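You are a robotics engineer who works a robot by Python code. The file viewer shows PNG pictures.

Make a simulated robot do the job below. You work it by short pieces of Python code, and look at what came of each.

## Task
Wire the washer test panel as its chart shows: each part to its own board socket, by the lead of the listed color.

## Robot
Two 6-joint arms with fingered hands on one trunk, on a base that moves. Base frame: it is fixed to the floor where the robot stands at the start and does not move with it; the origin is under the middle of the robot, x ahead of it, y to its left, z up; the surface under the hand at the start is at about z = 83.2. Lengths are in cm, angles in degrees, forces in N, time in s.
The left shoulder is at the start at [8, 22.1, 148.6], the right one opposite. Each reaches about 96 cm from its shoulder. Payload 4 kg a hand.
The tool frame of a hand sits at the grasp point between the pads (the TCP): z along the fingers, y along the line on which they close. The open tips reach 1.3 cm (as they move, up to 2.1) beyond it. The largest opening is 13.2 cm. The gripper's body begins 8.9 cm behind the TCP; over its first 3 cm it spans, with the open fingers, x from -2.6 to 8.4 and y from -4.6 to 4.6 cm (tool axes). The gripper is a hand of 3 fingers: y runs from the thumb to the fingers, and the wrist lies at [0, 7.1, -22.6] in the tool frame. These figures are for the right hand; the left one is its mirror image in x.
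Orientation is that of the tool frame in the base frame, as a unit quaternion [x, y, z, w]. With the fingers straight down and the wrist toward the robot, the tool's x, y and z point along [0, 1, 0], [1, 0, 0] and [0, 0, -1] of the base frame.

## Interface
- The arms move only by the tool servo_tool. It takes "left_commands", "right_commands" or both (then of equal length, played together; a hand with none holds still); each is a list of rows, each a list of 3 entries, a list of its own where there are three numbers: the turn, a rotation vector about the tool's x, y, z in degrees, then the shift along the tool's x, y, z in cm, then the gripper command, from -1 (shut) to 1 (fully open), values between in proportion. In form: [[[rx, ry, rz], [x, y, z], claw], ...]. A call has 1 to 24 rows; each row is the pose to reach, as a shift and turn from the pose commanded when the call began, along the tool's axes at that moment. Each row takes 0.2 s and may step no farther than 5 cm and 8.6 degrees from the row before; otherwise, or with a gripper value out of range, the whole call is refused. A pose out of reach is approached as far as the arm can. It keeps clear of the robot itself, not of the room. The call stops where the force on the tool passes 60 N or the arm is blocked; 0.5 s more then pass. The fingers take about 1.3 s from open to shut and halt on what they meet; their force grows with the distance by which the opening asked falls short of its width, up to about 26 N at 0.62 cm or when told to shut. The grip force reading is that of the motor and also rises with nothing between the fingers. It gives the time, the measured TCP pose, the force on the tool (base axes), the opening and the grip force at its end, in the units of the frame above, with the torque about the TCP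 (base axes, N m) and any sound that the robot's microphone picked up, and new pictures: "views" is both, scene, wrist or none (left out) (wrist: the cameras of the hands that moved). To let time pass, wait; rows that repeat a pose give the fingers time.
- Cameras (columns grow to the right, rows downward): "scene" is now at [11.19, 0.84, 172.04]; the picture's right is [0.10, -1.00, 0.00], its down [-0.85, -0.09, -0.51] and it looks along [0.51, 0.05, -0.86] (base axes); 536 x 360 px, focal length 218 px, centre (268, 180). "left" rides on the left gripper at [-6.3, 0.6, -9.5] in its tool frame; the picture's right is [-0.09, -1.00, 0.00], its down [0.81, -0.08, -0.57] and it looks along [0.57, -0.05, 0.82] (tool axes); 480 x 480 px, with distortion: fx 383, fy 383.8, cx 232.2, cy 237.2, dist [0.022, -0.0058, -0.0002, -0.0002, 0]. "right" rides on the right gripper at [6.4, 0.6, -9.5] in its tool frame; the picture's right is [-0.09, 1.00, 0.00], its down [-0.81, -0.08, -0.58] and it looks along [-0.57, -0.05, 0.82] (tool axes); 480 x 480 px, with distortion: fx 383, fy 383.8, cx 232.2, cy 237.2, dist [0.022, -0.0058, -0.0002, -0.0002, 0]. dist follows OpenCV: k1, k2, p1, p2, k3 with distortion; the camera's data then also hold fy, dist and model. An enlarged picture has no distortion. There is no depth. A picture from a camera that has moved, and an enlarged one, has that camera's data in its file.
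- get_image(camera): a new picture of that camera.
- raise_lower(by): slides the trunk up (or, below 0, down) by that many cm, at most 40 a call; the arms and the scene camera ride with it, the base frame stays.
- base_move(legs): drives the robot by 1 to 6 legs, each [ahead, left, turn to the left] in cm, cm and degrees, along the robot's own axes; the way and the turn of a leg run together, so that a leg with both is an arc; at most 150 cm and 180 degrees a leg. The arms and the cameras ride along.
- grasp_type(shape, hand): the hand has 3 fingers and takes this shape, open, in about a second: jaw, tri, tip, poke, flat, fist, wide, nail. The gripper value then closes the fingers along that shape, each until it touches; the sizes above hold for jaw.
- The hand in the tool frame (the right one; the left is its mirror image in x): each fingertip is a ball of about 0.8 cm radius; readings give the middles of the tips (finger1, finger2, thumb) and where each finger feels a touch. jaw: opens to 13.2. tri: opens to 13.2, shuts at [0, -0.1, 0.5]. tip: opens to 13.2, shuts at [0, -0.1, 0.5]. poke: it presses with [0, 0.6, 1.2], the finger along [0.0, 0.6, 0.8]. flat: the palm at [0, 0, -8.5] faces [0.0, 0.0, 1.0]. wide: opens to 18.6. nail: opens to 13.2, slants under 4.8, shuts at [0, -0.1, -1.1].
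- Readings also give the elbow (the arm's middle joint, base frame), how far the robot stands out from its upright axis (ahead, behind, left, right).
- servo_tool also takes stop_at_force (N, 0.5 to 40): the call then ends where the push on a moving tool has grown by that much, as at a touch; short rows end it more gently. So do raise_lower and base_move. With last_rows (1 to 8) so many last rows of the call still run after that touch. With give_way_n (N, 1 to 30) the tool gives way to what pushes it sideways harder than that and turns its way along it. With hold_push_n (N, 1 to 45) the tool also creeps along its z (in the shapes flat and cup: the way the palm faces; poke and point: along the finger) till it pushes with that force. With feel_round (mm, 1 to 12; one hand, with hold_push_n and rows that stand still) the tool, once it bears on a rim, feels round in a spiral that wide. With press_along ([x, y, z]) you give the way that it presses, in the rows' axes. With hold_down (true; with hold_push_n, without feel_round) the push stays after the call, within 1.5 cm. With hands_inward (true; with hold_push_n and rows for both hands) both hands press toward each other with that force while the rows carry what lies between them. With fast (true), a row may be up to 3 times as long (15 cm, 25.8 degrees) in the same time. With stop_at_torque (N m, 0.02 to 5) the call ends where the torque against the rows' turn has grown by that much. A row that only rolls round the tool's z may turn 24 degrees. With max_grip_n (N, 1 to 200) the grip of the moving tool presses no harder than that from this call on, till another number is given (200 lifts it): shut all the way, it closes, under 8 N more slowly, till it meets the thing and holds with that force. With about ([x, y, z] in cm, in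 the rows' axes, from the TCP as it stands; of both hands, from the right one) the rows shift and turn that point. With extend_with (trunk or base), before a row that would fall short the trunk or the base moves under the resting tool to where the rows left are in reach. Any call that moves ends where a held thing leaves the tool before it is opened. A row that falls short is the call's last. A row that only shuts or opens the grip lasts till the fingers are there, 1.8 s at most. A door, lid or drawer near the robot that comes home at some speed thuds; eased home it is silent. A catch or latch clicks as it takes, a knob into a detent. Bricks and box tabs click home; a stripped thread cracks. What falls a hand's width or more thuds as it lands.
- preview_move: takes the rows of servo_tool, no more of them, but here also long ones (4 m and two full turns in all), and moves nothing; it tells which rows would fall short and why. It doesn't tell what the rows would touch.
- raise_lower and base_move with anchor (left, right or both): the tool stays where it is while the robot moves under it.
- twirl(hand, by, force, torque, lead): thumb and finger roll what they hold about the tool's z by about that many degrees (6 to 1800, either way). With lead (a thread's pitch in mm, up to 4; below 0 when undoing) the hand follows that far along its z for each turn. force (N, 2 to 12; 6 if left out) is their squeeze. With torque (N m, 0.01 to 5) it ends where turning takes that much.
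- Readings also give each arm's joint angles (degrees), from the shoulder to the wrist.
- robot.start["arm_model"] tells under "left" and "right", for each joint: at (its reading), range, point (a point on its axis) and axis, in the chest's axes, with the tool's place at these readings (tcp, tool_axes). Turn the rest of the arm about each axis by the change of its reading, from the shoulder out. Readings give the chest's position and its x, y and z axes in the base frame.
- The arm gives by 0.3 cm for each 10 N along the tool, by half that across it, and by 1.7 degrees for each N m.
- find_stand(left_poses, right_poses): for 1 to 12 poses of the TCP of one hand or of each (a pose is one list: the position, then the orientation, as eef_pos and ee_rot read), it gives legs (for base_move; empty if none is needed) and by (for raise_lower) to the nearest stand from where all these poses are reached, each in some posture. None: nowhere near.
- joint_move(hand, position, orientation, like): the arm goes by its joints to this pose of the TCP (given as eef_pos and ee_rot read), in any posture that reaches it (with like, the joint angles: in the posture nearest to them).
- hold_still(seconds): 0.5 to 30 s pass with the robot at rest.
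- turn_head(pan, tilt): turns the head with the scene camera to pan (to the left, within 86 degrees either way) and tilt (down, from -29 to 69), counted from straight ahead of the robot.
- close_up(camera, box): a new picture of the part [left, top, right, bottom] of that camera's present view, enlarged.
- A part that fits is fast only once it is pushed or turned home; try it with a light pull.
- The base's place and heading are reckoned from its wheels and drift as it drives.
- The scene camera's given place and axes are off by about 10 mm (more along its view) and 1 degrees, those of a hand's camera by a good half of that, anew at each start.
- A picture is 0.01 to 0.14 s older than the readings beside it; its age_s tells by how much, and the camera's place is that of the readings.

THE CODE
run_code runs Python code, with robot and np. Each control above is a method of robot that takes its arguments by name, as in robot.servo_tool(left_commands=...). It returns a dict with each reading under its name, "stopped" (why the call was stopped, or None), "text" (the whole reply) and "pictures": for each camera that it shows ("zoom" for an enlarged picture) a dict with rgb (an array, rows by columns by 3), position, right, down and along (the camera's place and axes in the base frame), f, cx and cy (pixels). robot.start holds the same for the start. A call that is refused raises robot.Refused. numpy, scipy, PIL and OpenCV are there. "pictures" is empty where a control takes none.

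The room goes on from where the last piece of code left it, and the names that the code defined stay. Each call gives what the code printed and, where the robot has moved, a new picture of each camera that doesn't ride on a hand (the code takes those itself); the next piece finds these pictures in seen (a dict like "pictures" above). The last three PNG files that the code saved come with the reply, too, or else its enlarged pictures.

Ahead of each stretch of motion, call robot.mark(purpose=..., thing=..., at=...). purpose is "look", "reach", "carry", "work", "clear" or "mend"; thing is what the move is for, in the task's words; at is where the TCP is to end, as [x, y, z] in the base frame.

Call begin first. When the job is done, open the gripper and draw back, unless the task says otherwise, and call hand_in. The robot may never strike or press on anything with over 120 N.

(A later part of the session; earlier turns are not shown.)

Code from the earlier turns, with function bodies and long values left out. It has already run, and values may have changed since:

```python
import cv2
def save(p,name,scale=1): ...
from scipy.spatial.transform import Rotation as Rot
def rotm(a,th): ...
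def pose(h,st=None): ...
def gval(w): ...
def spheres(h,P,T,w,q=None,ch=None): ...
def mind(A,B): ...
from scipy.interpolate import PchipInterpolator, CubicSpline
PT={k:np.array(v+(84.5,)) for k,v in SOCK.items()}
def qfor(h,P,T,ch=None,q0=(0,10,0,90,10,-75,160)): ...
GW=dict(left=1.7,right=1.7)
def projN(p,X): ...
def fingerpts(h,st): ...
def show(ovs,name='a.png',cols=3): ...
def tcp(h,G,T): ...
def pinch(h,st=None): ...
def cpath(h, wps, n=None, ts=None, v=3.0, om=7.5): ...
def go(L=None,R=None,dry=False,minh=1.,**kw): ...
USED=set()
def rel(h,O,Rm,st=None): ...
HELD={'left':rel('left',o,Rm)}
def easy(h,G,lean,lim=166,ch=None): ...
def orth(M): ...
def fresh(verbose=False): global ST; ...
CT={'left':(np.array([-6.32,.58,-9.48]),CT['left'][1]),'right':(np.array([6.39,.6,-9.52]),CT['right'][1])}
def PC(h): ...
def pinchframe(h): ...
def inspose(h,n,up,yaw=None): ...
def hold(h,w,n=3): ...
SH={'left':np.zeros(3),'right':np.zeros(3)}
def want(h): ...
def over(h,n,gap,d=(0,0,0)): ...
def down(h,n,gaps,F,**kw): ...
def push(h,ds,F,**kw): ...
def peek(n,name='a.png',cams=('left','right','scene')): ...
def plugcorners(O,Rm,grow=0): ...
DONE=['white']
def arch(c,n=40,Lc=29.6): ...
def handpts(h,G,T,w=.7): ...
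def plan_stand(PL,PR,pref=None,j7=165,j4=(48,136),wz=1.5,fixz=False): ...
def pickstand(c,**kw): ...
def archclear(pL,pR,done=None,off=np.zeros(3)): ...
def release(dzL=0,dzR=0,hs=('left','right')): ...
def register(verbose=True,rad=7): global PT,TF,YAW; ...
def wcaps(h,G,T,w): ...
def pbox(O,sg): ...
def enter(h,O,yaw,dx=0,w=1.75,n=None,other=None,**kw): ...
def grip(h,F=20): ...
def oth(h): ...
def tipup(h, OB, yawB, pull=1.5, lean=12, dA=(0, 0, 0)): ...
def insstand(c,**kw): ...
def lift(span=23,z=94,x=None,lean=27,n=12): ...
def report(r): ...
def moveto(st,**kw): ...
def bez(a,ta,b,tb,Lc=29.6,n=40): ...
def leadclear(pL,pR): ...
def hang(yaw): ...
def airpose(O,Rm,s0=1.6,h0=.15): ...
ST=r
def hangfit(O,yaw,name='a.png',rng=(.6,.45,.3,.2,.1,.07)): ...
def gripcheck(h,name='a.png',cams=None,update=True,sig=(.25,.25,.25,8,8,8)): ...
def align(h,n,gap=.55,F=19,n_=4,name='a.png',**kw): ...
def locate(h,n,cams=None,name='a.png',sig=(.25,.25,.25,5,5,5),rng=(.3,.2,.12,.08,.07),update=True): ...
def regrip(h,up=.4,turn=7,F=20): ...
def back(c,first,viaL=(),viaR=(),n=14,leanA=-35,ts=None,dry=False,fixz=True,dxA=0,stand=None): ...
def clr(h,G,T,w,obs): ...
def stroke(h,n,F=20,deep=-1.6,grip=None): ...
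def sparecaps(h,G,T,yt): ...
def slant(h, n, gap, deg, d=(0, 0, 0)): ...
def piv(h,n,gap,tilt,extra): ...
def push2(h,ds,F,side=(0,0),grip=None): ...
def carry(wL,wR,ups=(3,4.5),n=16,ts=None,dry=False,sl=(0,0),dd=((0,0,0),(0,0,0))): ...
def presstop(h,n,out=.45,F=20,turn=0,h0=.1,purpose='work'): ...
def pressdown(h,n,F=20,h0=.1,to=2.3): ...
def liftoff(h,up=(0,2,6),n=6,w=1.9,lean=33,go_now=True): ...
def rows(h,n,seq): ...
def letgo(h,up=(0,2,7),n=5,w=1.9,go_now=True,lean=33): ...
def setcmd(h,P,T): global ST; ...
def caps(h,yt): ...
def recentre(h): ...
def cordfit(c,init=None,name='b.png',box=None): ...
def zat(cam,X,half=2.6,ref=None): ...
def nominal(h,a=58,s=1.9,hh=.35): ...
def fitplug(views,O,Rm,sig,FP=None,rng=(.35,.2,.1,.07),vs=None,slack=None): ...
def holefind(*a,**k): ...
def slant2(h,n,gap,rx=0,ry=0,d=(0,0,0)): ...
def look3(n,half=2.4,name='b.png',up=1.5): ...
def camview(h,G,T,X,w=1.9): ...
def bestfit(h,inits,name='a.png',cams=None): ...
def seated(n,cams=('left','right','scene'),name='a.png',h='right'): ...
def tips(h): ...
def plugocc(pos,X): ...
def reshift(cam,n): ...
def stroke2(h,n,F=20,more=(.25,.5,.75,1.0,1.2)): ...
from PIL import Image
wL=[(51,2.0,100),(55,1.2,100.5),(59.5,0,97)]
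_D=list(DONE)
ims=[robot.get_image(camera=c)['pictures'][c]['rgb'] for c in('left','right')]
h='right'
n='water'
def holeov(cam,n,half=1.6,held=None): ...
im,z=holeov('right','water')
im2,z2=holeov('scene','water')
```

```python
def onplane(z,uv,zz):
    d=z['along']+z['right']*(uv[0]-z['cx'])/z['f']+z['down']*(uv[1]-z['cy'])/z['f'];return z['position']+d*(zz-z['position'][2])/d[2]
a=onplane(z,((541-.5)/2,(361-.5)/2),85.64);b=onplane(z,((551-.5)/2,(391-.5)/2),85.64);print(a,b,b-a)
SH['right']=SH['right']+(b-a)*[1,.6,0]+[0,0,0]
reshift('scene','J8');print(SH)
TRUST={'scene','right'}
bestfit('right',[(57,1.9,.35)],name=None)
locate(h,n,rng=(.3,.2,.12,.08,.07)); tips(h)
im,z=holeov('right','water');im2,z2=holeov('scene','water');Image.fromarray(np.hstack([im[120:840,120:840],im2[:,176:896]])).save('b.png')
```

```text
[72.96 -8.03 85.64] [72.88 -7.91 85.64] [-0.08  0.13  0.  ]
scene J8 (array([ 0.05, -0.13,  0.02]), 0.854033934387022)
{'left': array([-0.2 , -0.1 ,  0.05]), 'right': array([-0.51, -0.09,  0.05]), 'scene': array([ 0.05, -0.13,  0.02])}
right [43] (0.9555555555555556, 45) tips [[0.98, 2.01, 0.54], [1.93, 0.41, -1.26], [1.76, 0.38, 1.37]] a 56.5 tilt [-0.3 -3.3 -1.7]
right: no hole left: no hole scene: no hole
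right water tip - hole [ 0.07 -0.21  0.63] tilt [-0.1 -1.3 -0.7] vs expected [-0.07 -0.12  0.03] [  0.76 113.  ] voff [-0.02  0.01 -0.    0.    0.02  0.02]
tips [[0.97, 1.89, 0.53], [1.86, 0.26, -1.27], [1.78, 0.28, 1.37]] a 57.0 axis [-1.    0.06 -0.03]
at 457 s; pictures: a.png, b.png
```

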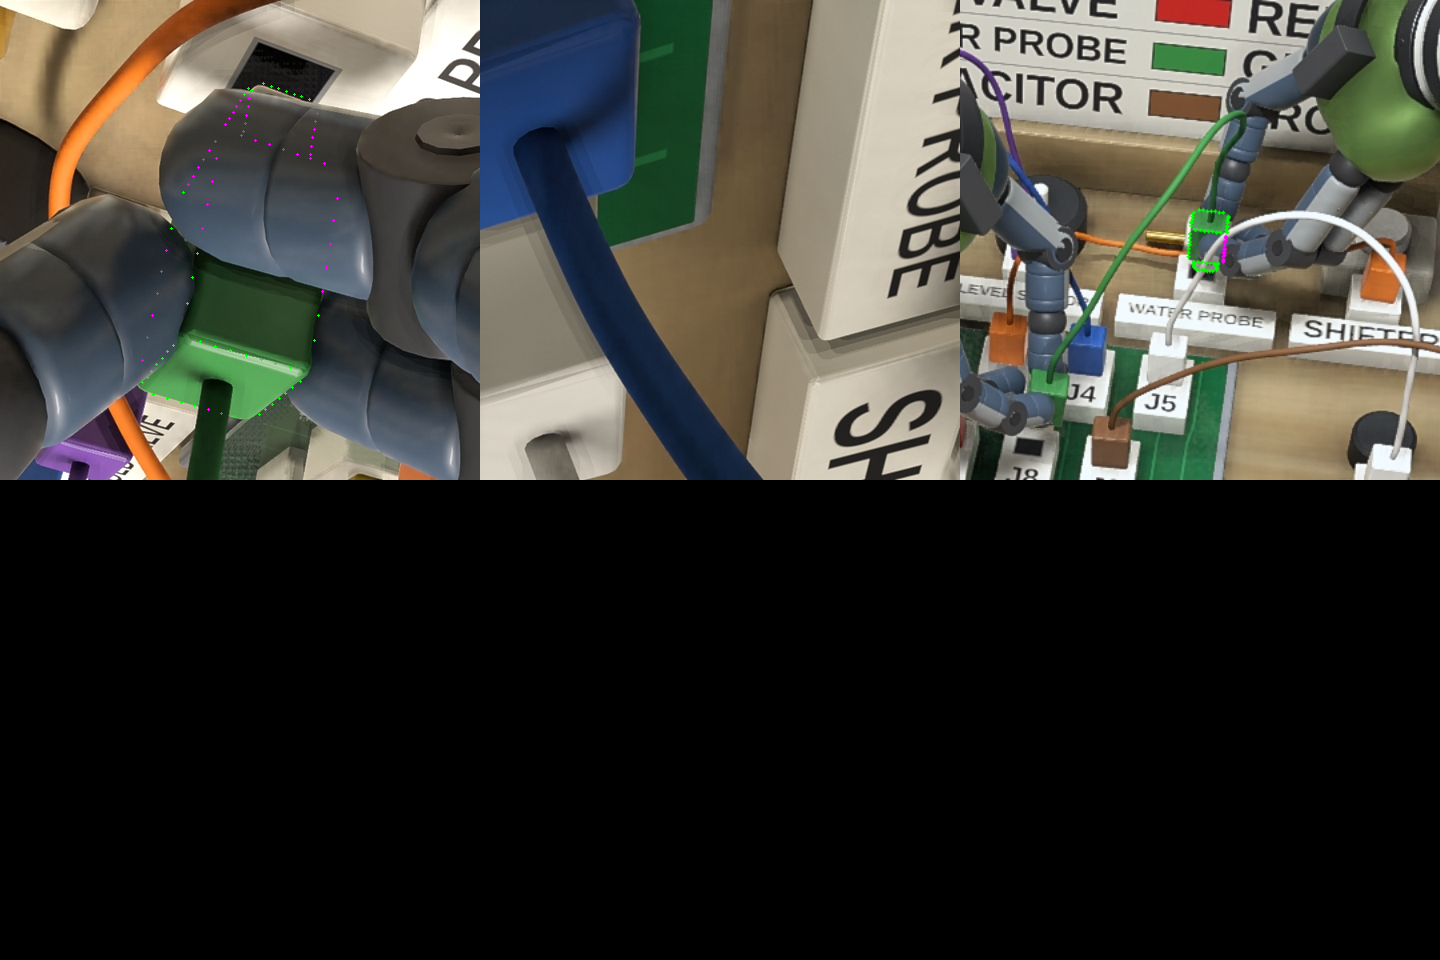

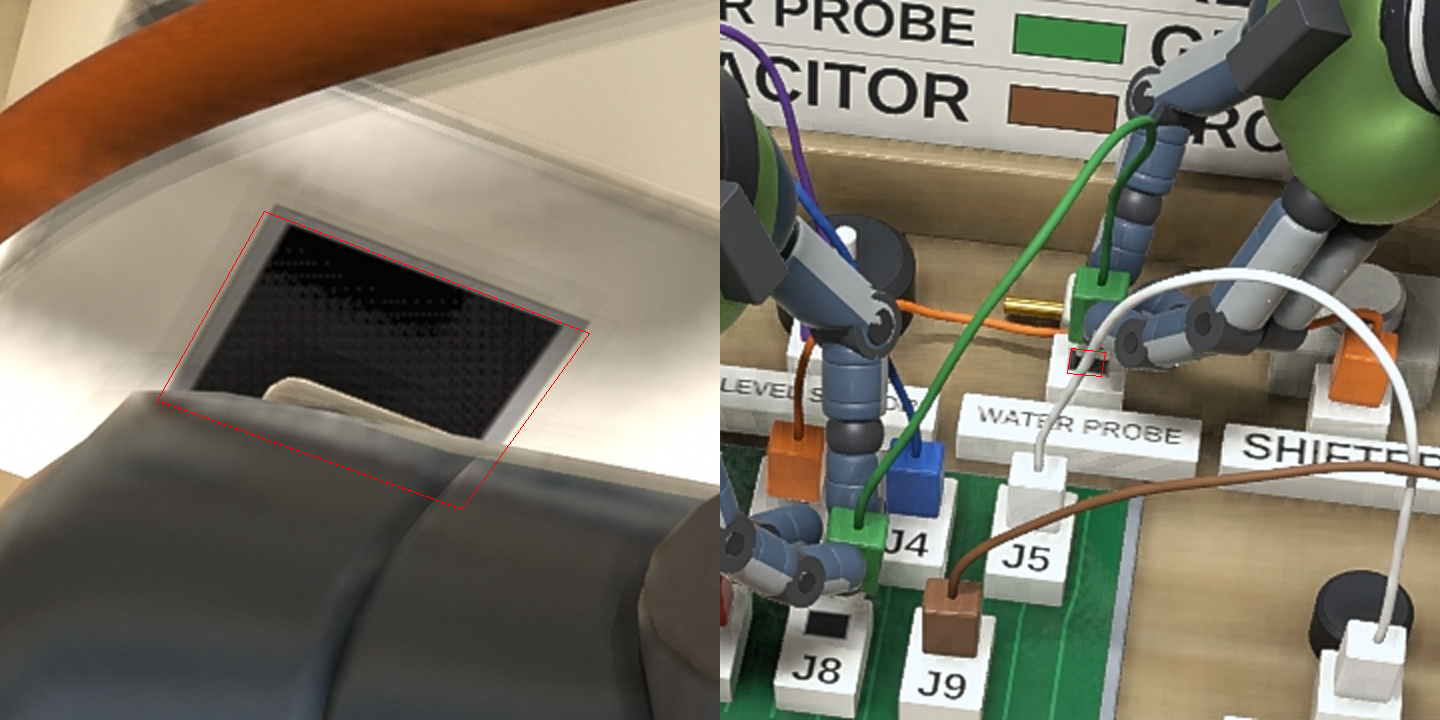

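```python
SH['scene']=np.array([.05,-.05,.02])
locate(h,n,rng=(.3,.2,.12,.08,.07),name=None); tips(h)
ok=stroke2(h,n);print(ok)
look3(n)
```

```text
right: no hole left: no hole scene: no hole
right water tip - hole [ 0.08 -0.18  0.61] tilt [-0.6 -1.5 -1.1] vs expected [ 0.01  0.05 -0.01] [  0.78 113.  ] voff [-0.02  0.01  0.   -0.    0.01  0.01]
tips [[0.97, 1.94, 0.54], [1.88, 0.33, -1.26], [1.79, 0.33, 1.37]] a 56.5 axis [-1.    0.06 -0.03]
None {'left': (0.81, 9.9, [1.2, 0.4, 0.1]), 'right': (0.92, 9.4, [-0.7, 0.3, 4.8])} []
tip by the hand [ 0.   -0.02 -0.43]
None {'left': (0.81, 10.1, [0.2, 0.5, 0.1]), 'right': (0.84, 19.7, [-0.4, -0.7, 15.7])} []
moved [ 0.15 -0.09 -0.62] ['right_touch: [-, [-0.89, 0.94, 0.37], [-0.22, -0.33, 0.19]]']
False
at 460 s; pictures: scene, b.png
```

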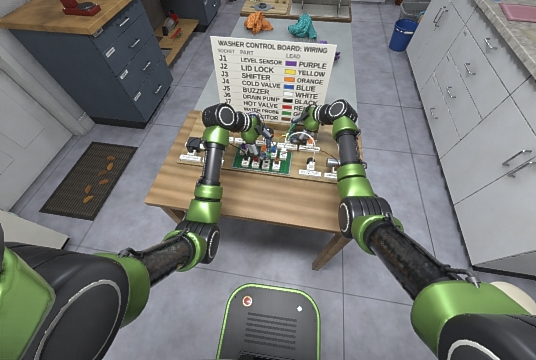

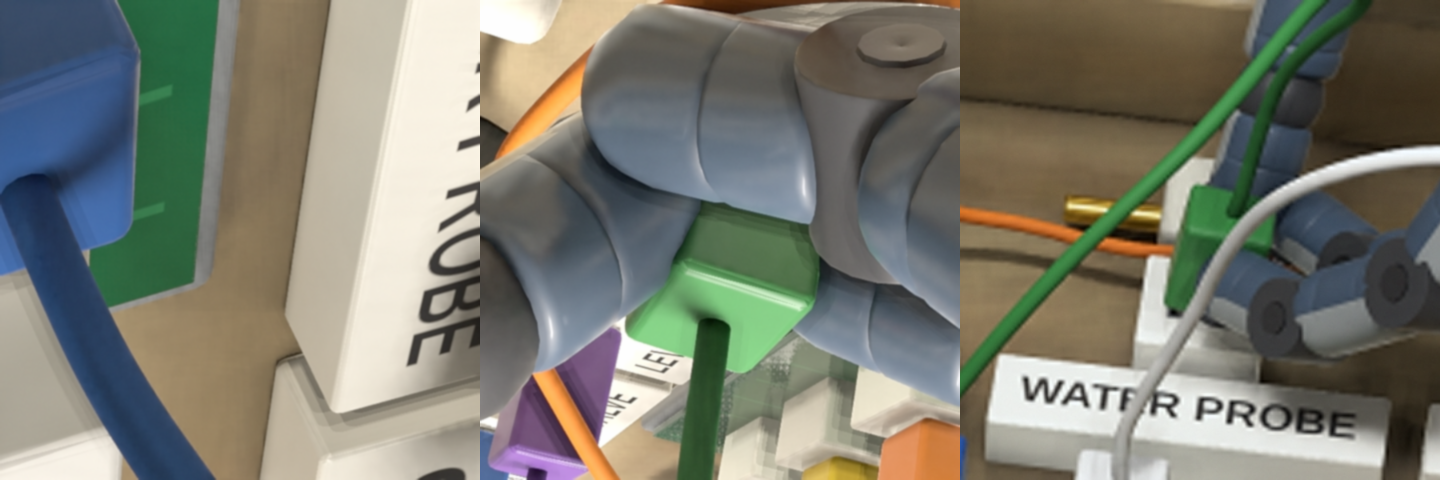

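```python
HELD[h]=rel(h,PT[n]-SH[h]+[0,0,.3],want(h))
locate(h,n,rng=(.3,.2,.12,.08,.07)); tips(h)
print(ST['right_contact_force'])
```

```text
right: no hole left: no hole scene: no hole
right water tip - hole [ 0.08 -0.33 -0.6 ] tilt [-7.3  0.1  2.6] vs expected [ 0.08 -0.21 -0.  ] [ 0.51 90.  ] voff [ 0.01 -0.01 -0.    0.   -0.   -0.01]
tips [[0.56, 1.86, 1.0], [1.38, 0.45, -1.31], [1.34, 0.67, 1.26]] a 49.0 axis [-1.    0.04 -0.01]
[-0.4, -0.7, 15.7]
at 460 s; pictures: a.png
```

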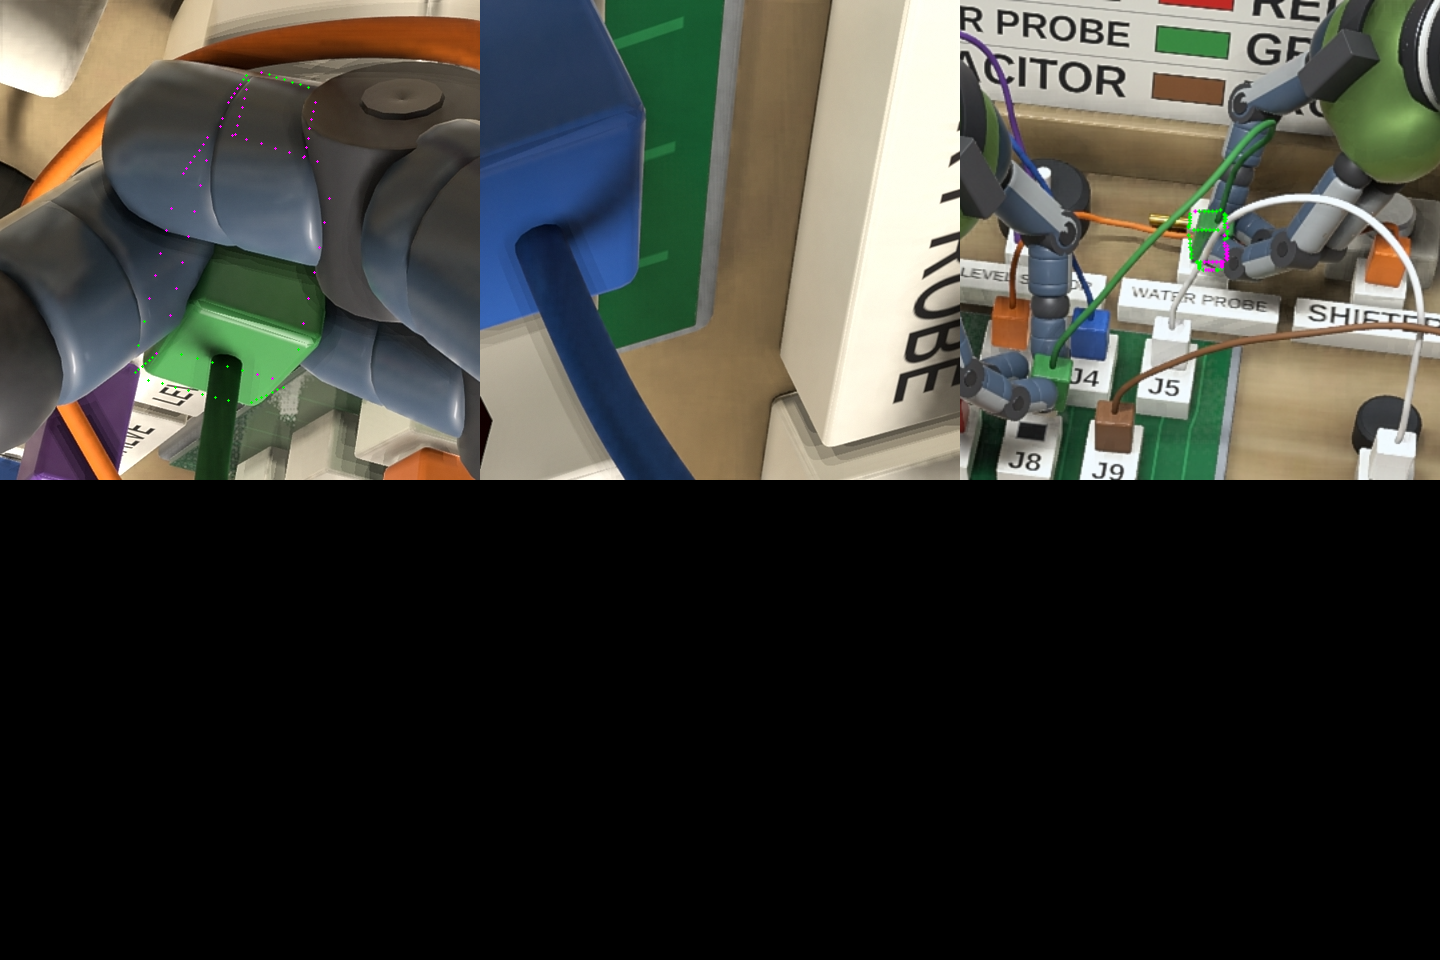

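```python
def multifit(h,n,outs=(.2,.45,.7,.9),tilts=(0,6),cams=None,name='a.png'):
    cams=cams or (h,'scene');ref=robot.get_image(camera='scene')['pictures']['scene'];V=[]
    for c in cams:
        z=dict(zat(c,PT[n]-SH[c]+[0,0,1.5],ref=ref) if c=='scene' else zat(c,PT[n]-SH[c]+[0,0,1.5]));z['position']=z['position']+SH[c];V.append(z)
    FP=np.vstack([fingerpts(k,ST)+SH[k] if fingerpts(k,ST).shape[1]==3 else fingerpts(k,ST)+np.r_[SH[k],0] for k in('left','right')]);res=[];sg=1 if h=='right' else -1
    for o_ in outs:
        for t in tilts:
            Rr=rotm([1,0,0],np.radians(sg*t));O=PT[n]+[0,0,o_-.9]+Rr@[0,0,.9]
            o,R_,dm,q,ov=fitplug(V,O,Rr@want(h),(.12,.12,.12,4,4,4),FP,rng=(.2,.12,.08,.07));res.append((q[0]*q[1],o,R_,ov,q,o_,t))
    res.sort(key=lambda x:-x[0])
    for s,o,R_,ov,q,o_,t in res[:4]: print(round(s),np.round(q,2),'init',o_,t,'tip-hole',o-.9*R_[:,0]-PT[n],'tilt',np.degrees(Rot.from_matrix(R_@want(h).T).as_rotvec()).round(1))
    s,o,R_,ov,q,_,_=res[0];HELD[h]=rel(h,o-SH[h],R_);show(list(ov)+list(res[1][3]),name,cols=len(ov));tips(h)
multifit('right','water')
```

```text
86 [  0.73 118.  ] init 0.2 6 tip-hole [-0.01  0.11 -0.7 ] tilt [ 8.5  1.  -3.7]
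71 [  0.68 104.  ] init 0.45 6 tip-hole [ 0.44  0.07 -0.64] tilt [ 8.2 -7.8 -3.5]
67 [ 0.71 95.  ] init 0.7 6 tip-hole [ 0.24  0.07 -0.43] tilt [ 8.4 -4.2 -3.6]
62 [ 0.67 93.  ] init 0.9 6 tip-hole [-0.04  0.05  0.02] tilt [ 9.   1.9 -4.5]
tips [[1.19, 1.69, 1.25], [1.57, 0.37, -1.22], [1.62, 0.31, 1.36]] a 64.9 axis [-1.    0.04 -0.01]
at 460 s; pictures: a.png
```

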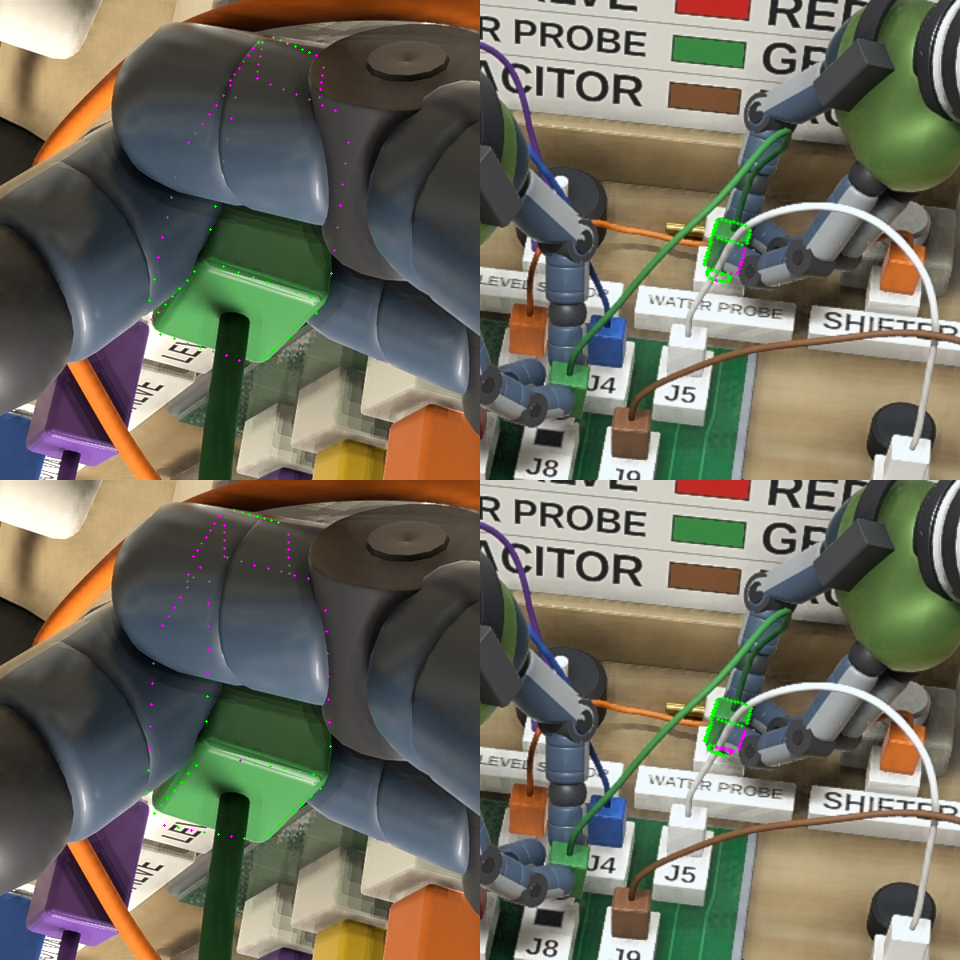

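```python
P,T=pose(h);F=np.array(ST[h+'_contact_force'])
r=go(R=[(P+[-.03*k,dy,dz],T,gval(GW[h])) for k,(dy,dz) in enumerate(((.15,.1),(.3,.1),(.4,0),(.42,-.15),(.42,-.3)))],stop_at_force=8,max_grip_n=20,quiet=True);fresh();report(r)
print(pose(h)[0]-P)
multifit('right','water',outs=(.05,.2,.4),tilts=(0,5))
```

```text
None {'left': (0.81, 10.4, [-0.6, 0.5, -0.2]), 'right': (0.82, 20.1, [0.3, -3.8, 14.4])} ['heard: snap']
[-0.05  0.44 -0.31]
76 [ 0.81 94.  ] init 0.05 5 tip-hole [ 0.04  0.07 -0.9 ] tilt [ 1.8 -1.  -2.3]
73 [ 0.79 92.  ] init 0.05 0 tip-hole [ 0.05  0.08 -0.9 ] tilt [ 1.8 -1.3 -2.2]
73 [ 0.78 94.  ] init 0.2 5 tip-hole [ 0.05  0.07 -0.89] tilt [ 1.9 -1.3 -2.3]
71 [ 0.77 92.  ] init 0.2 0 tip-hole [ 0.05  0.07 -0.89] tilt [ 1.8 -1.3 -1.9]
tips [[0.76, 1.61, 0.98], [1.29, 0.24, -1.35], [1.47, 0.15, 1.17]] a 58.0 axis [-1.    0.04 -0.01]
at 462 s; pictures: scene, a.png
```

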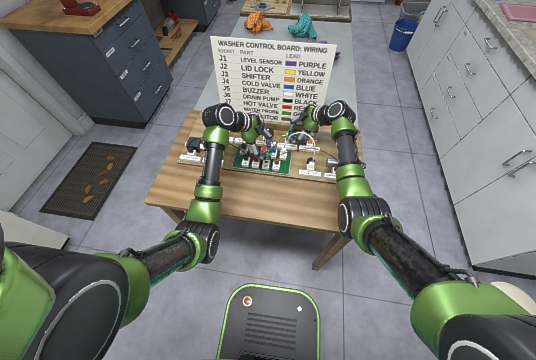

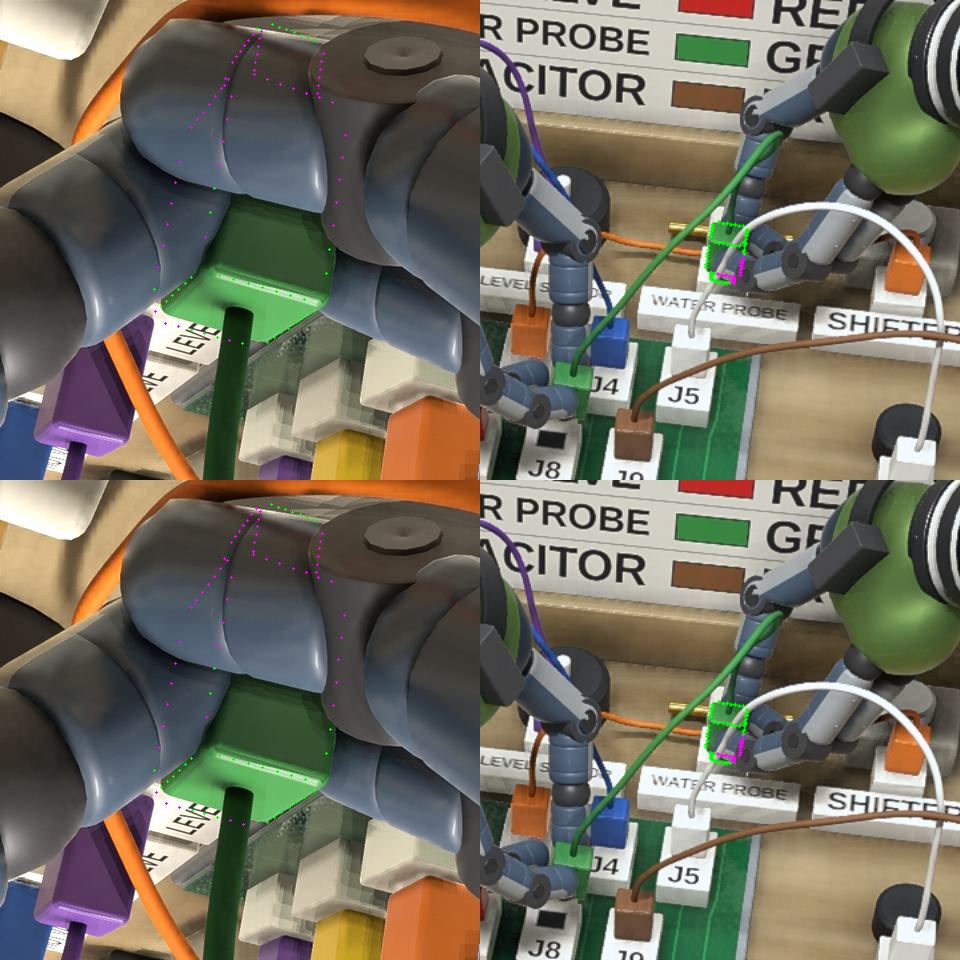

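```python
USED.add('water')
piv_end=[piv('left','J8',*s) for s in((.45,10,0),(-.6,4,23),(-.9,0,34))]
for e,lean in(((52,-10,97),33),((53,-12,98),33),((54,-12,102),33),((56,-12,104),25),((54,-10,102),25),((52,-12,96),40),((54,-14,102),35)):
    e=np.array(e,float);T,y=easy('right',e,-lean);P=tcp('right',e,T);B=spheres('right',P,T,1.9,qfor('right',P,T)[0])
    d=[round(mind(spheres('left',tcp('left',G,Tl),Tl,.8,qfor('left',tcp('left',G,Tl),Tl)[0]),B),1) for G,Tl in piv_end]
    pos=P+T@CT['right'][0];print(e,lean,y,camview('right',e,T,PT['J8']+[0,0,.5]),'cam',(pos-PT['J8']).round(1),'hands',d,end=' ');archclear(None,[(P,T,gval(1.9))])
```

```text
[ 52. -10.  97.] 33 26 (array([-24., -20.]), np.float64(-512.6), np.float64(23.8)) cam [ -1.1 -18.1  16. ] hands [np.float64(10.9), np.float64(8.2), np.float64(7.1)] arches [('right', (np.float64(3.8), 'white', 0))]
[ 53. -12.  98.] 33 24 (array([ 1., 16.]), np.float64(-865.2), np.float64(26.2)) cam [ -0.4 -20.3  17. ] hands [np.float64(12.6), np.float64(9.8), np.float64(8.5)] arches [('right', (np.float64(4.5), 'white', 0))]
Traceback (most recent call last):
  File "code244", line 4, in <module>
    e=np.array(e,float);T,y=easy('right',e,-lean);P=tcp('right',e,T);B=spheres('right',P,T,1.9,qfor('right',P,T)[0])
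                            ~~~~^^^^^^^^^^^^^^^^^
  File "code35", line 9, in easy
    raise RuntimeError
RuntimeError
at 462 s; pictures: none, as the robot has not moved
```

```python
AR=np.vstack([arch(c) for c in DONE+['green'] if c!='orange'])
SL=[spheres('left',tcp('left',G,Tl),Tl,.8,qfor('left',tcp('left',G,Tl),Tl)[0]) for G,Tl in piv_end]
out=[]
for x in(54,58,62,66,70):
  for y in(-10,-14,-18):
    for z_,lean in((96,30),(103,30),(103,15)):
        e=np.array([x,y,z_],float)
        try: T,yw=easy('right',e,-lean)
        except Exception: continue
        uv,gap,L=camview('right',e,T,PT['J8']+[0,0,.5])
        if not(30<uv[0]<450 and 30<uv[1]<450 and gap>1): continue
        P=tcp('right',e,T);X=handpts('right',e,T,1.9);da=(np.linalg.norm(AR[:,None]-X[None,:,:3],axis=2)-X[:,3]).min()
        B=spheres('right',P,T,1.9,qfor('right',P,T)[0]);dh=min(mind(A,B) for A in SL)
        print(e,lean,yw,uv,gap,L,'cam',(P+T@CT['right'][0]-PT['J8']).round(),'arch',round(da,1),'hands',round(dh,1))
```

```text
[ 54. -10. 103.] 15 28 [47. 34.] 13.6 29.3 cam [  0. -16.  25.] arch 7.7 hands 5.3
[ 58. -10.  96.] 30 18 [108. 111.] 6.0 24.3 cam [  4. -19.  16.] arch 0.4 hands 5.3
[ 58. -10. 103.] 15 24 [108.  90.] 8.6 29.8 cam [  4. -17.  25.] arch 4.2 hands 5.0
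[ 58. -14.  96.] 30 14 [ 97. 150.] 5.0 27.8 cam [  3. -23.  16.] arch -0.6 hands 9.2
[ 58. -14. 103.] 30 26 [89. 45.] 12.6 31.4 cam [  5. -22.  23.] arch 3.6 hands 8.9
[ 58. -14. 103.] 15 20 [ 90. 133.] 7.2 32.5 cam [  3. -21.  25.] arch 3.4 hands 9.0
[ 58. -18.  96.] 30 10 [ 97. 182.] 3.7 31.5 cam [  2. -28.  16.] arch 0.2 hands 13.2
[ 58. -18. 103.] 30 22 [78. 84.] 11.5 34.6 cam [  4. -26.  23.] arch 4.7 hands 12.9
[ 58. -18. 103.] 15 18 [ 74. 167.] 6.2 35.3 cam [  3. -25.  25.] arch 4.7 hands 13.0
[ 62. -10.  96.] 30 14 [177. 149.] 3.0 25.4 cam [  7. -19.  16.] arch -0.4 hands 5.1
[ 62. -10. 103.] 30 22 [178.  61.] 9.8 29.8 cam [  8. -18.  23.] arch 1.0 hands 4.9
[ 62. -10. 103.] 15 20 [162. 132.] 4.9 30.7 cam [  7. -17.  25.] arch 1.5 hands 4.9
[ 62. -14.  96.] 30 10 [165. 180.] 1.2 28.7 cam [  6. -24.  16.] arch -0.2 hands 9.0
[ 62. -14. 103.] 30 20 [154.  93.] 8.4 32.5 cam [  8. -23.  23.] arch 2.2 hands 8.8
[ 62. -14. 103.] 15 16 [145. 167.] 2.8 33.3 cam [  7. -21.  25.] arch 2.2 hands 8.9
[ 62. -18. 103.] 30 18 [137. 121.] 7.0 35.5 cam [  8. -27.  23.] arch 4.4 hands 12.8
[ 62. -18. 103.] 15 14 [131. 197.] 1.5 36.1 cam [  7. -26.  25.] arch 4.4 hands 12.9
[ 66. -10.  96.] 30 10 [240. 177.] 1.2 26.8 cam [ 10. -20.  16.] arch 0.0 hands 6.2
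[ 66. -10. 103.] 30 18 [230.  97.] 5.4 31.2 cam [ 12. -19.  23.] arch 2.0 hands 6.1
[ 66. -10. 103.] 15 16 [212. 162.] 3.6 32.0 cam [ 11. -17.  25.] arch 2.1 hands 6.1
[ 66. -14.  96.] 30 8 [219. 201.] 1.5 29.9 cam [ 10. -24.  16.] arch 1.2 hands 9.9
[ 66. -14. 103.] 30 16 [207. 124.] 5.8 33.8 cam [ 11. -23.  23.] arch 3.1 hands 9.7
[ 66. -18. 103.] 30 12 [196. 150.] 4.5 36.8 cam [ 11. -27.  23.] arch 5.6 hands 13.5
[ 70. -10. 103.] 30 12 [285. 125.] 1.9 32.8 cam [ 15. -19.  23.] arch 4.4 hands 7.9
[ 70. -14. 103.] 15 8 [247. 211.] 1.8 35.8 cam [ 14. -22.  25.] arch 5.5 hands 11.5
[ 70. -18. 103.] 30 8 [246. 170.] 1.2 38.1 cam [ 14. -28.  23.] arch 7.6 hands 15.1
[ 70. -18. 103.] 15 6 [233. 234.] 2.7 38.4 cam [ 13. -26.  25.] arch 7.6 hands 15.1
at 462 s; pictures: none, as the robot has not moved
```

```python
def cont(h,row,wps,n,ts=None):
    P0,T0_,g0=row;X=[np.r_[P0+T0_@PC(h),0,0,0,(g0+1)*6.6]]
    for G,T,w in wps: X.append(np.r_[G,Rot.from_matrix(T@T0_.T).as_rotvec(),w])
    X=np.array(X);d=np.linalg.norm(np.diff(X[:,:3],axis=0),axis=1);ts=np.r_[0,np.cumsum(d)]/d.sum() if ts is None else np.r_[0,ts]
    F=PchipInterpolator(ts,X);out=[]
    for i in range(1,n+1):
        x=F(i/n);T=Rot.from_rotvec(x[3:6]).as_matrix()@T0_;out.append((tcp(h,x[:3],T),T,gval(x[6])))
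    return out
p=letgo('right',go_now=False)[:4]
W=[((73.6,-10.3,92),33),((72.5,-14.5,100),30),((66,-16,105),25),((56,-12.5,103.5),18)]
p=p+cont('right',p[-1],[(np.array(g,float),easy('right',np.array(g,float),-l)[0],1.9) for g,l in W],n=15,ts=[.22,.47,.7,1])
archclear(None,p,done=[c for c in DONE if c!='orange'])
go(R=p,dry=True)
robot.mark(purpose='clear',thing='green plug in WATER PROBE',at=p[-1][0].tolist())
r=go(R=p,quiet=True);fresh();report(r)
ims=[robot.get_image(camera=c)['pictures'][c]['rgb'] for c in('left','right')]
Image.fromarray(np.hstack(ims)).save('b.png')
z=robot.close_up(camera='scene',box=[220,110,340,190])['pictures']['zoom'];save(z,'c.png',2)
h='left';n='J8';TRUST=set()
bestfit(h,[(57,1.9,.35)],name=None)
locate(h,n,rng=(.3,.2,.12,.08,.07)); tips(h)
```

```text
arches [('right', (np.float64(3.7), 'brown', 0))]
n=19 hands 10.4 chart 4.7 span 14.9-22.8 | right step [2.8 4.3] J4 60..105 J6>-108 J7<166 
n=19 hands 10.4 chart 4.7 span 14.9-22.8 | right step [2.8 4.3] J4 60..105 J6>-108 J7<166 
None {'left': (0.81, 10.3, [0.1, 0.3, 0.3]), 'right': (1.86, 0.1, [0.1, -0.4, -0.3])} []
left [32] (0.8421052631578947, 38) tips [[0.98, 1.92, -0.49], [1.86, 0.43, 1.3], [1.87, 0.32, -1.36]] a 57.1 tilt [ 7.5 -1.7  0.4]
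left:J8 [-0.18 -0.26  0.18] 0.85 right: no hole scene:J8 [ 0.05 -0.12  0.01] 0.85
left J8 tip - hole [ 0.06 -0.67  2.  ] tilt [ 7.6 -2.9  1.8] vs expected [0.06 0.08 0.04] [  0.78 152.  ] voff [ 0.01  0.    0.23  0.37 -0.01  0.  ]
tips [[0.94, 1.82, -0.5], [1.85, 0.38, 1.31], [1.81, 0.2, -1.35]] a 56.7 axis [-1.    0.04  0.  ]
at 466 s; pictures: scene, b.png, c.png, a.png
```

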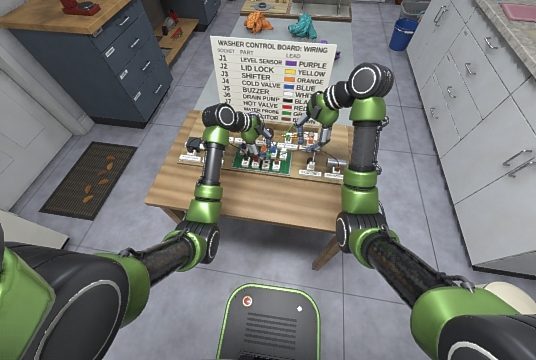

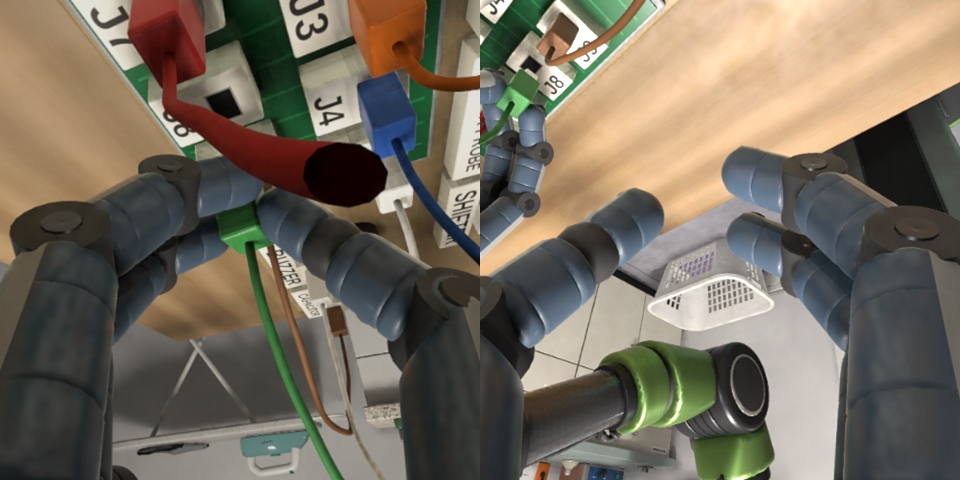

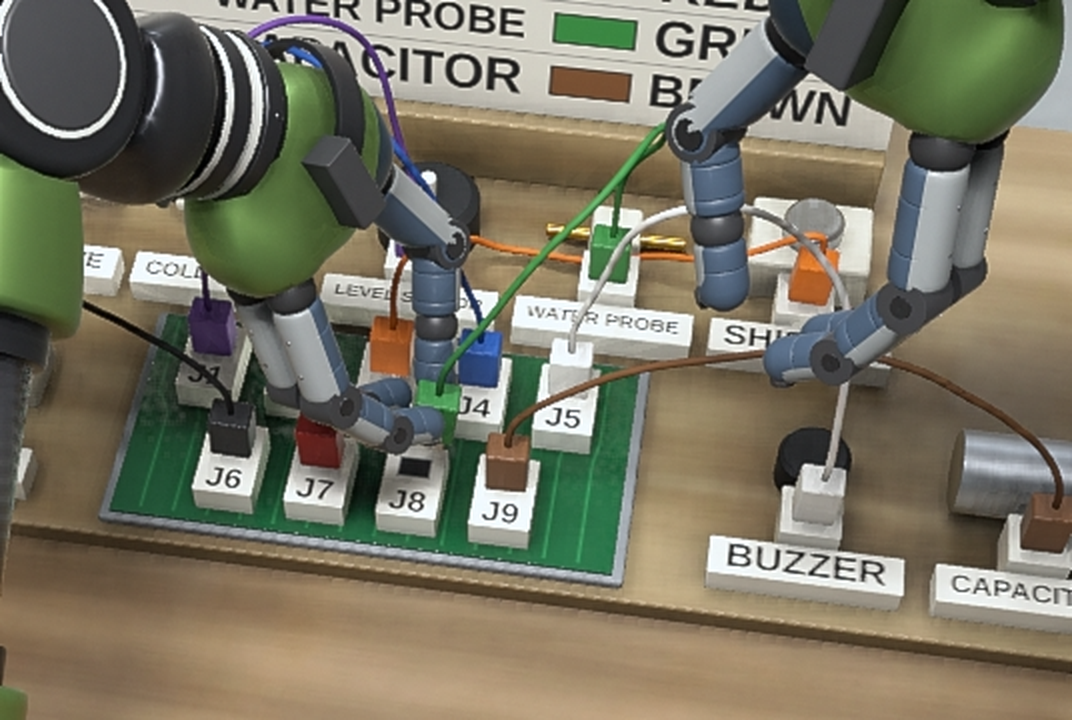

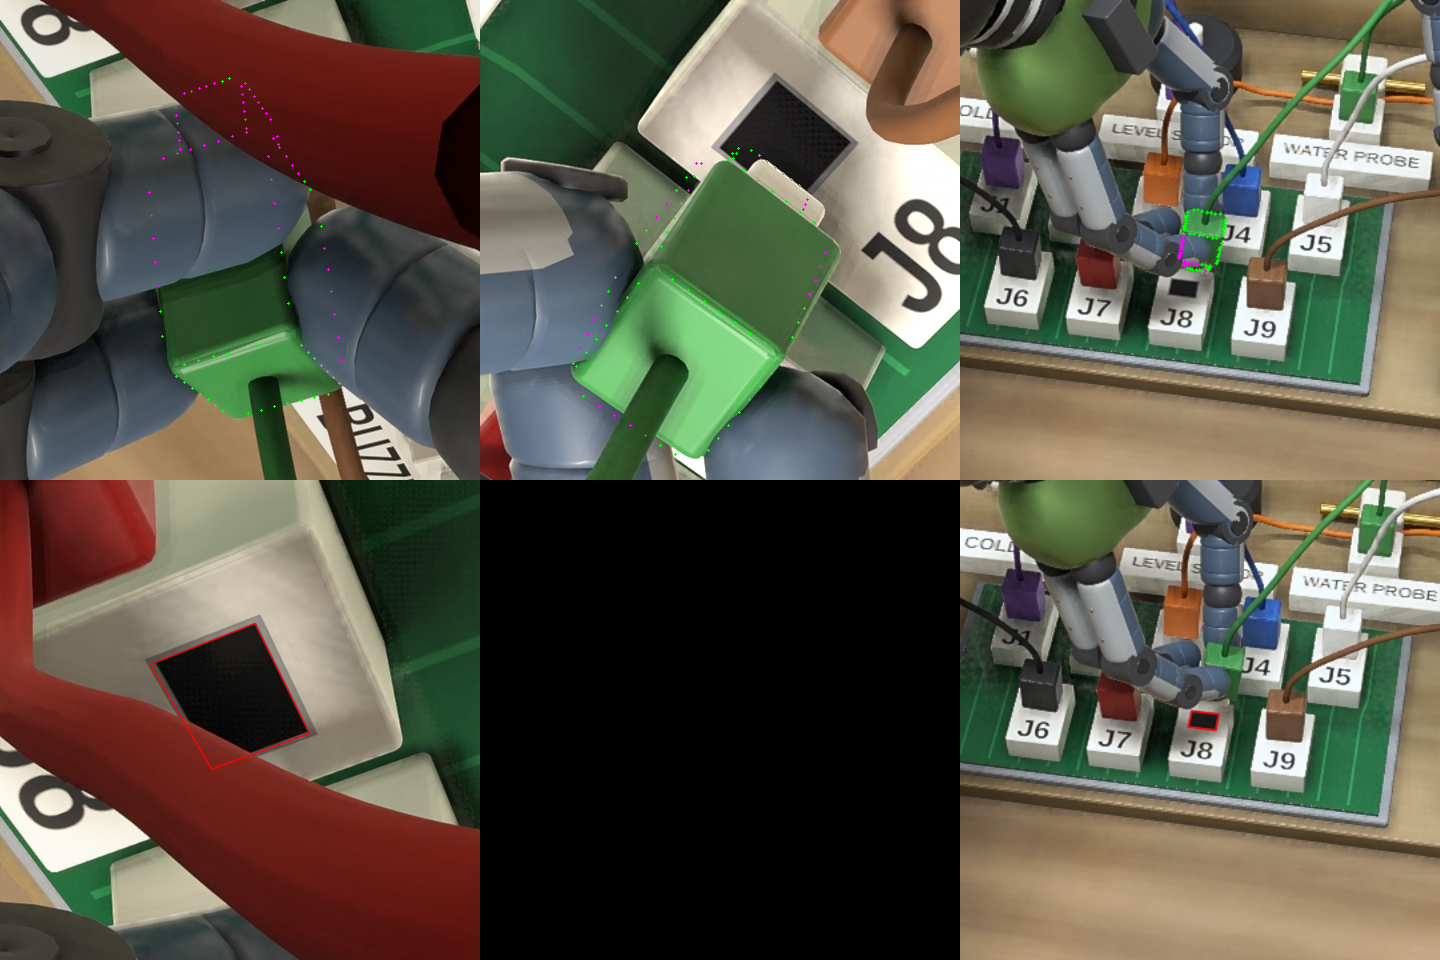

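```python
SH['right']=np.array([0,0,.05]);reshift('right','J8');TRUST={'right','scene'}
locate(h,n,rng=(.3,.2,.12,.08,.07),name='b.png'); tips(h)
G,T=slant(h,n,.45,10);print(G-pinch(h))
S=sparecaps(h,G,T,1.2);lo=PT['J7']-SH[h]+[-.8,-.95,0];hi=PT['J7']-SH[h]+[.8,.95,2.45]
for s in((.45,10,0),(0,10,0),(-.4,13,0),(-.5,12,6),(-.55,8,14),(-.6,4,23),(-.7,0,31),(-.9,0,34)):
    print(s,clr(h,*piv(h,n,*s),.8,{'J7':(lo,hi),'J9':(lo+PT['J9']-PT['J7'],hi+PT['J9']-PT['J7']),'J4':(lo+PT['J4']-PT['J7'],hi+PT['J4']-PT['J7']),'J3':(lo+PT['J3']-PT['J7'],hi+PT['J3']-PT['J7'])}))
```

```text
right J8 (array([-0.15, -0.13, -0.05]), 0.7578208325649088)
left:J8 [-0.18 -0.25  0.17] 0.84 right: no hole scene:J8 [ 0.05 -0.12  0.01] 0.86
left J8 tip - hole [-0.09 -0.64  2.01] tilt [7.6 0.4 2.2] vs expected [-0.11  0.02  0.02] [  0.75 165.  ] voff [ 0.01 -0.01 -0.01  0.02  0.01  0.01]
tips [[0.95, 1.8, -0.55], [1.76, 0.36, 1.31], [1.87, 0.18, -1.35]] a 57.4 axis [-1.    0.04  0.  ]
[ 0.08  0.53 -1.56]
(0.45, 10, 0) {'J7': (-0.0, 'spare'), 'J9': (1.91, 'thumb'), 'J4': (2.21, 'thumb'), 'J3': (2.44, 'thumb')}
(0, 10, 0) {'J7': (-0.31, 'spare'), 'J9': (1.83, 'thumb'), 'J4': (1.98, 'thumb'), 'J3': (2.21, 'thumb')}
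(-0.4, 13, 0) {'J7': (-0.34, 'spare'), 'J9': (1.69, 'thumb'), 'J4': (1.7, 'thumb'), 'J3': (2.09, 'thumb')}
(-0.5, 12, 6) {'J7': (-0.27, 'spare'), 'J9': (1.74, 'thumb'), 'J4': (1.62, 'thumb'), 'J3': (2.08, 'thumb')}
(-0.55, 8, 14) {'J7': (-0.3, 'spare'), 'J9': (1.93, 'thumb'), 'J4': (1.61, 'thumb'), 'J3': (2.01, 'thumb')}
(-0.6, 4, 23) {'J7': (-0.33, 'spare'), 'J9': (2.09, 'thumb'), 'J4': (1.56, 'thumb'), 'J3': (1.95, 'thumb')}
(-0.7, 0, 31) {'J7': (-0.45, 'spare'), 'J9': (2.23, 'thumb'), 'J4': (1.48, 'thumb'), 'J3': (1.84, 'thumb')}
(-0.9, 0, 34) {'J7': (-0.44, 'spare'), 'J9': (2.19, 'thumb'), 'J4': (1.3, 'thumb'), 'J3': (1.79, 'thumb')}
at 466 s; pictures: b.png
```

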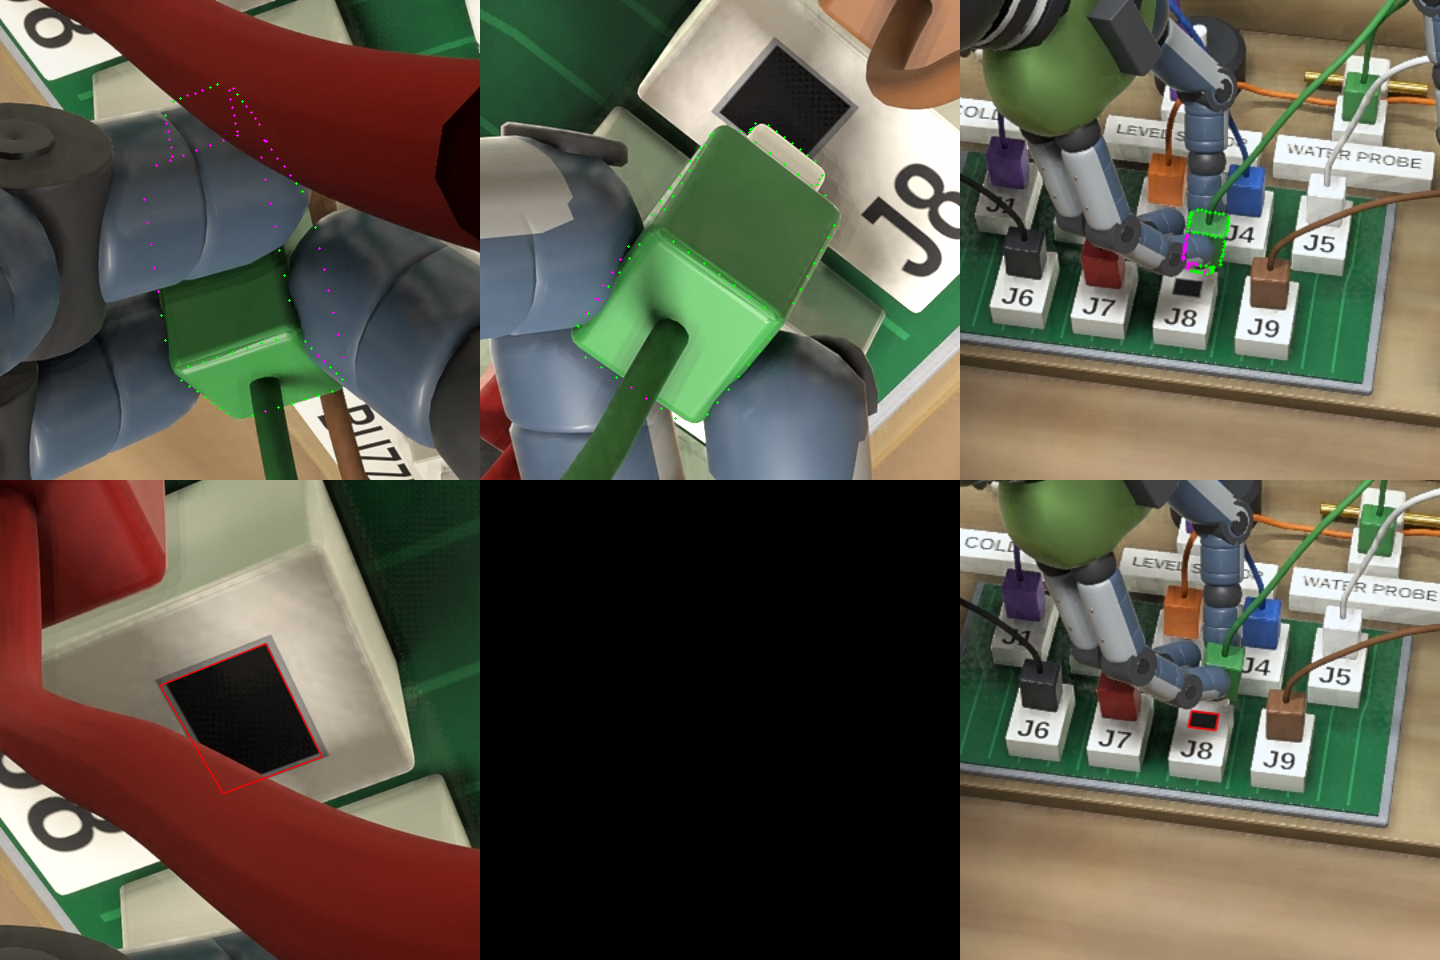

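```python
G,T=slant(h,n,.45,11)
robot.mark(purpose='carry',thing='green plug to J8',at=tcp(h,G,T).tolist())
r=go(L=cpath(h,[(G,T,GW[h])],n=4),max_grip_n=10,quiet=True);fresh();report(r);print([l for l in r['text'].split('\n') if 'left_touch' in l])
locate(h,n,rng=(.3,.2,.12,.08,.07)); tips(h)
```

```text
None {'left': (0.81, 10.3, [-0.1, -0.5, 0.0]), 'right': (1.86, 0.0, [0.2, 0.5, 0.4])} []
['left_touch: [-, [0.86, 0.75, 0.51], [0.32, -0.6, 0.39]]']
left:J8 [-0.28 -0.12  0.09] 0.85 right: no hole scene: no hole
left J8 tip - hole [-0.09 -0.    0.55] tilt [ 9.6  0.4 -0.4] vs expected [-0.02 -0.06 -0.01] [  0.81 156.  ] voff [ 0.01 -0.   -0.02  0.02  0.01  0.04]
tips [[0.99, 1.84, -0.56], [1.77, 0.38, 1.29], [1.88, 0.21, -1.36]] a 58.6 axis [-1.    0.08  0.01]
at 467 s; pictures: scene, a.png
```

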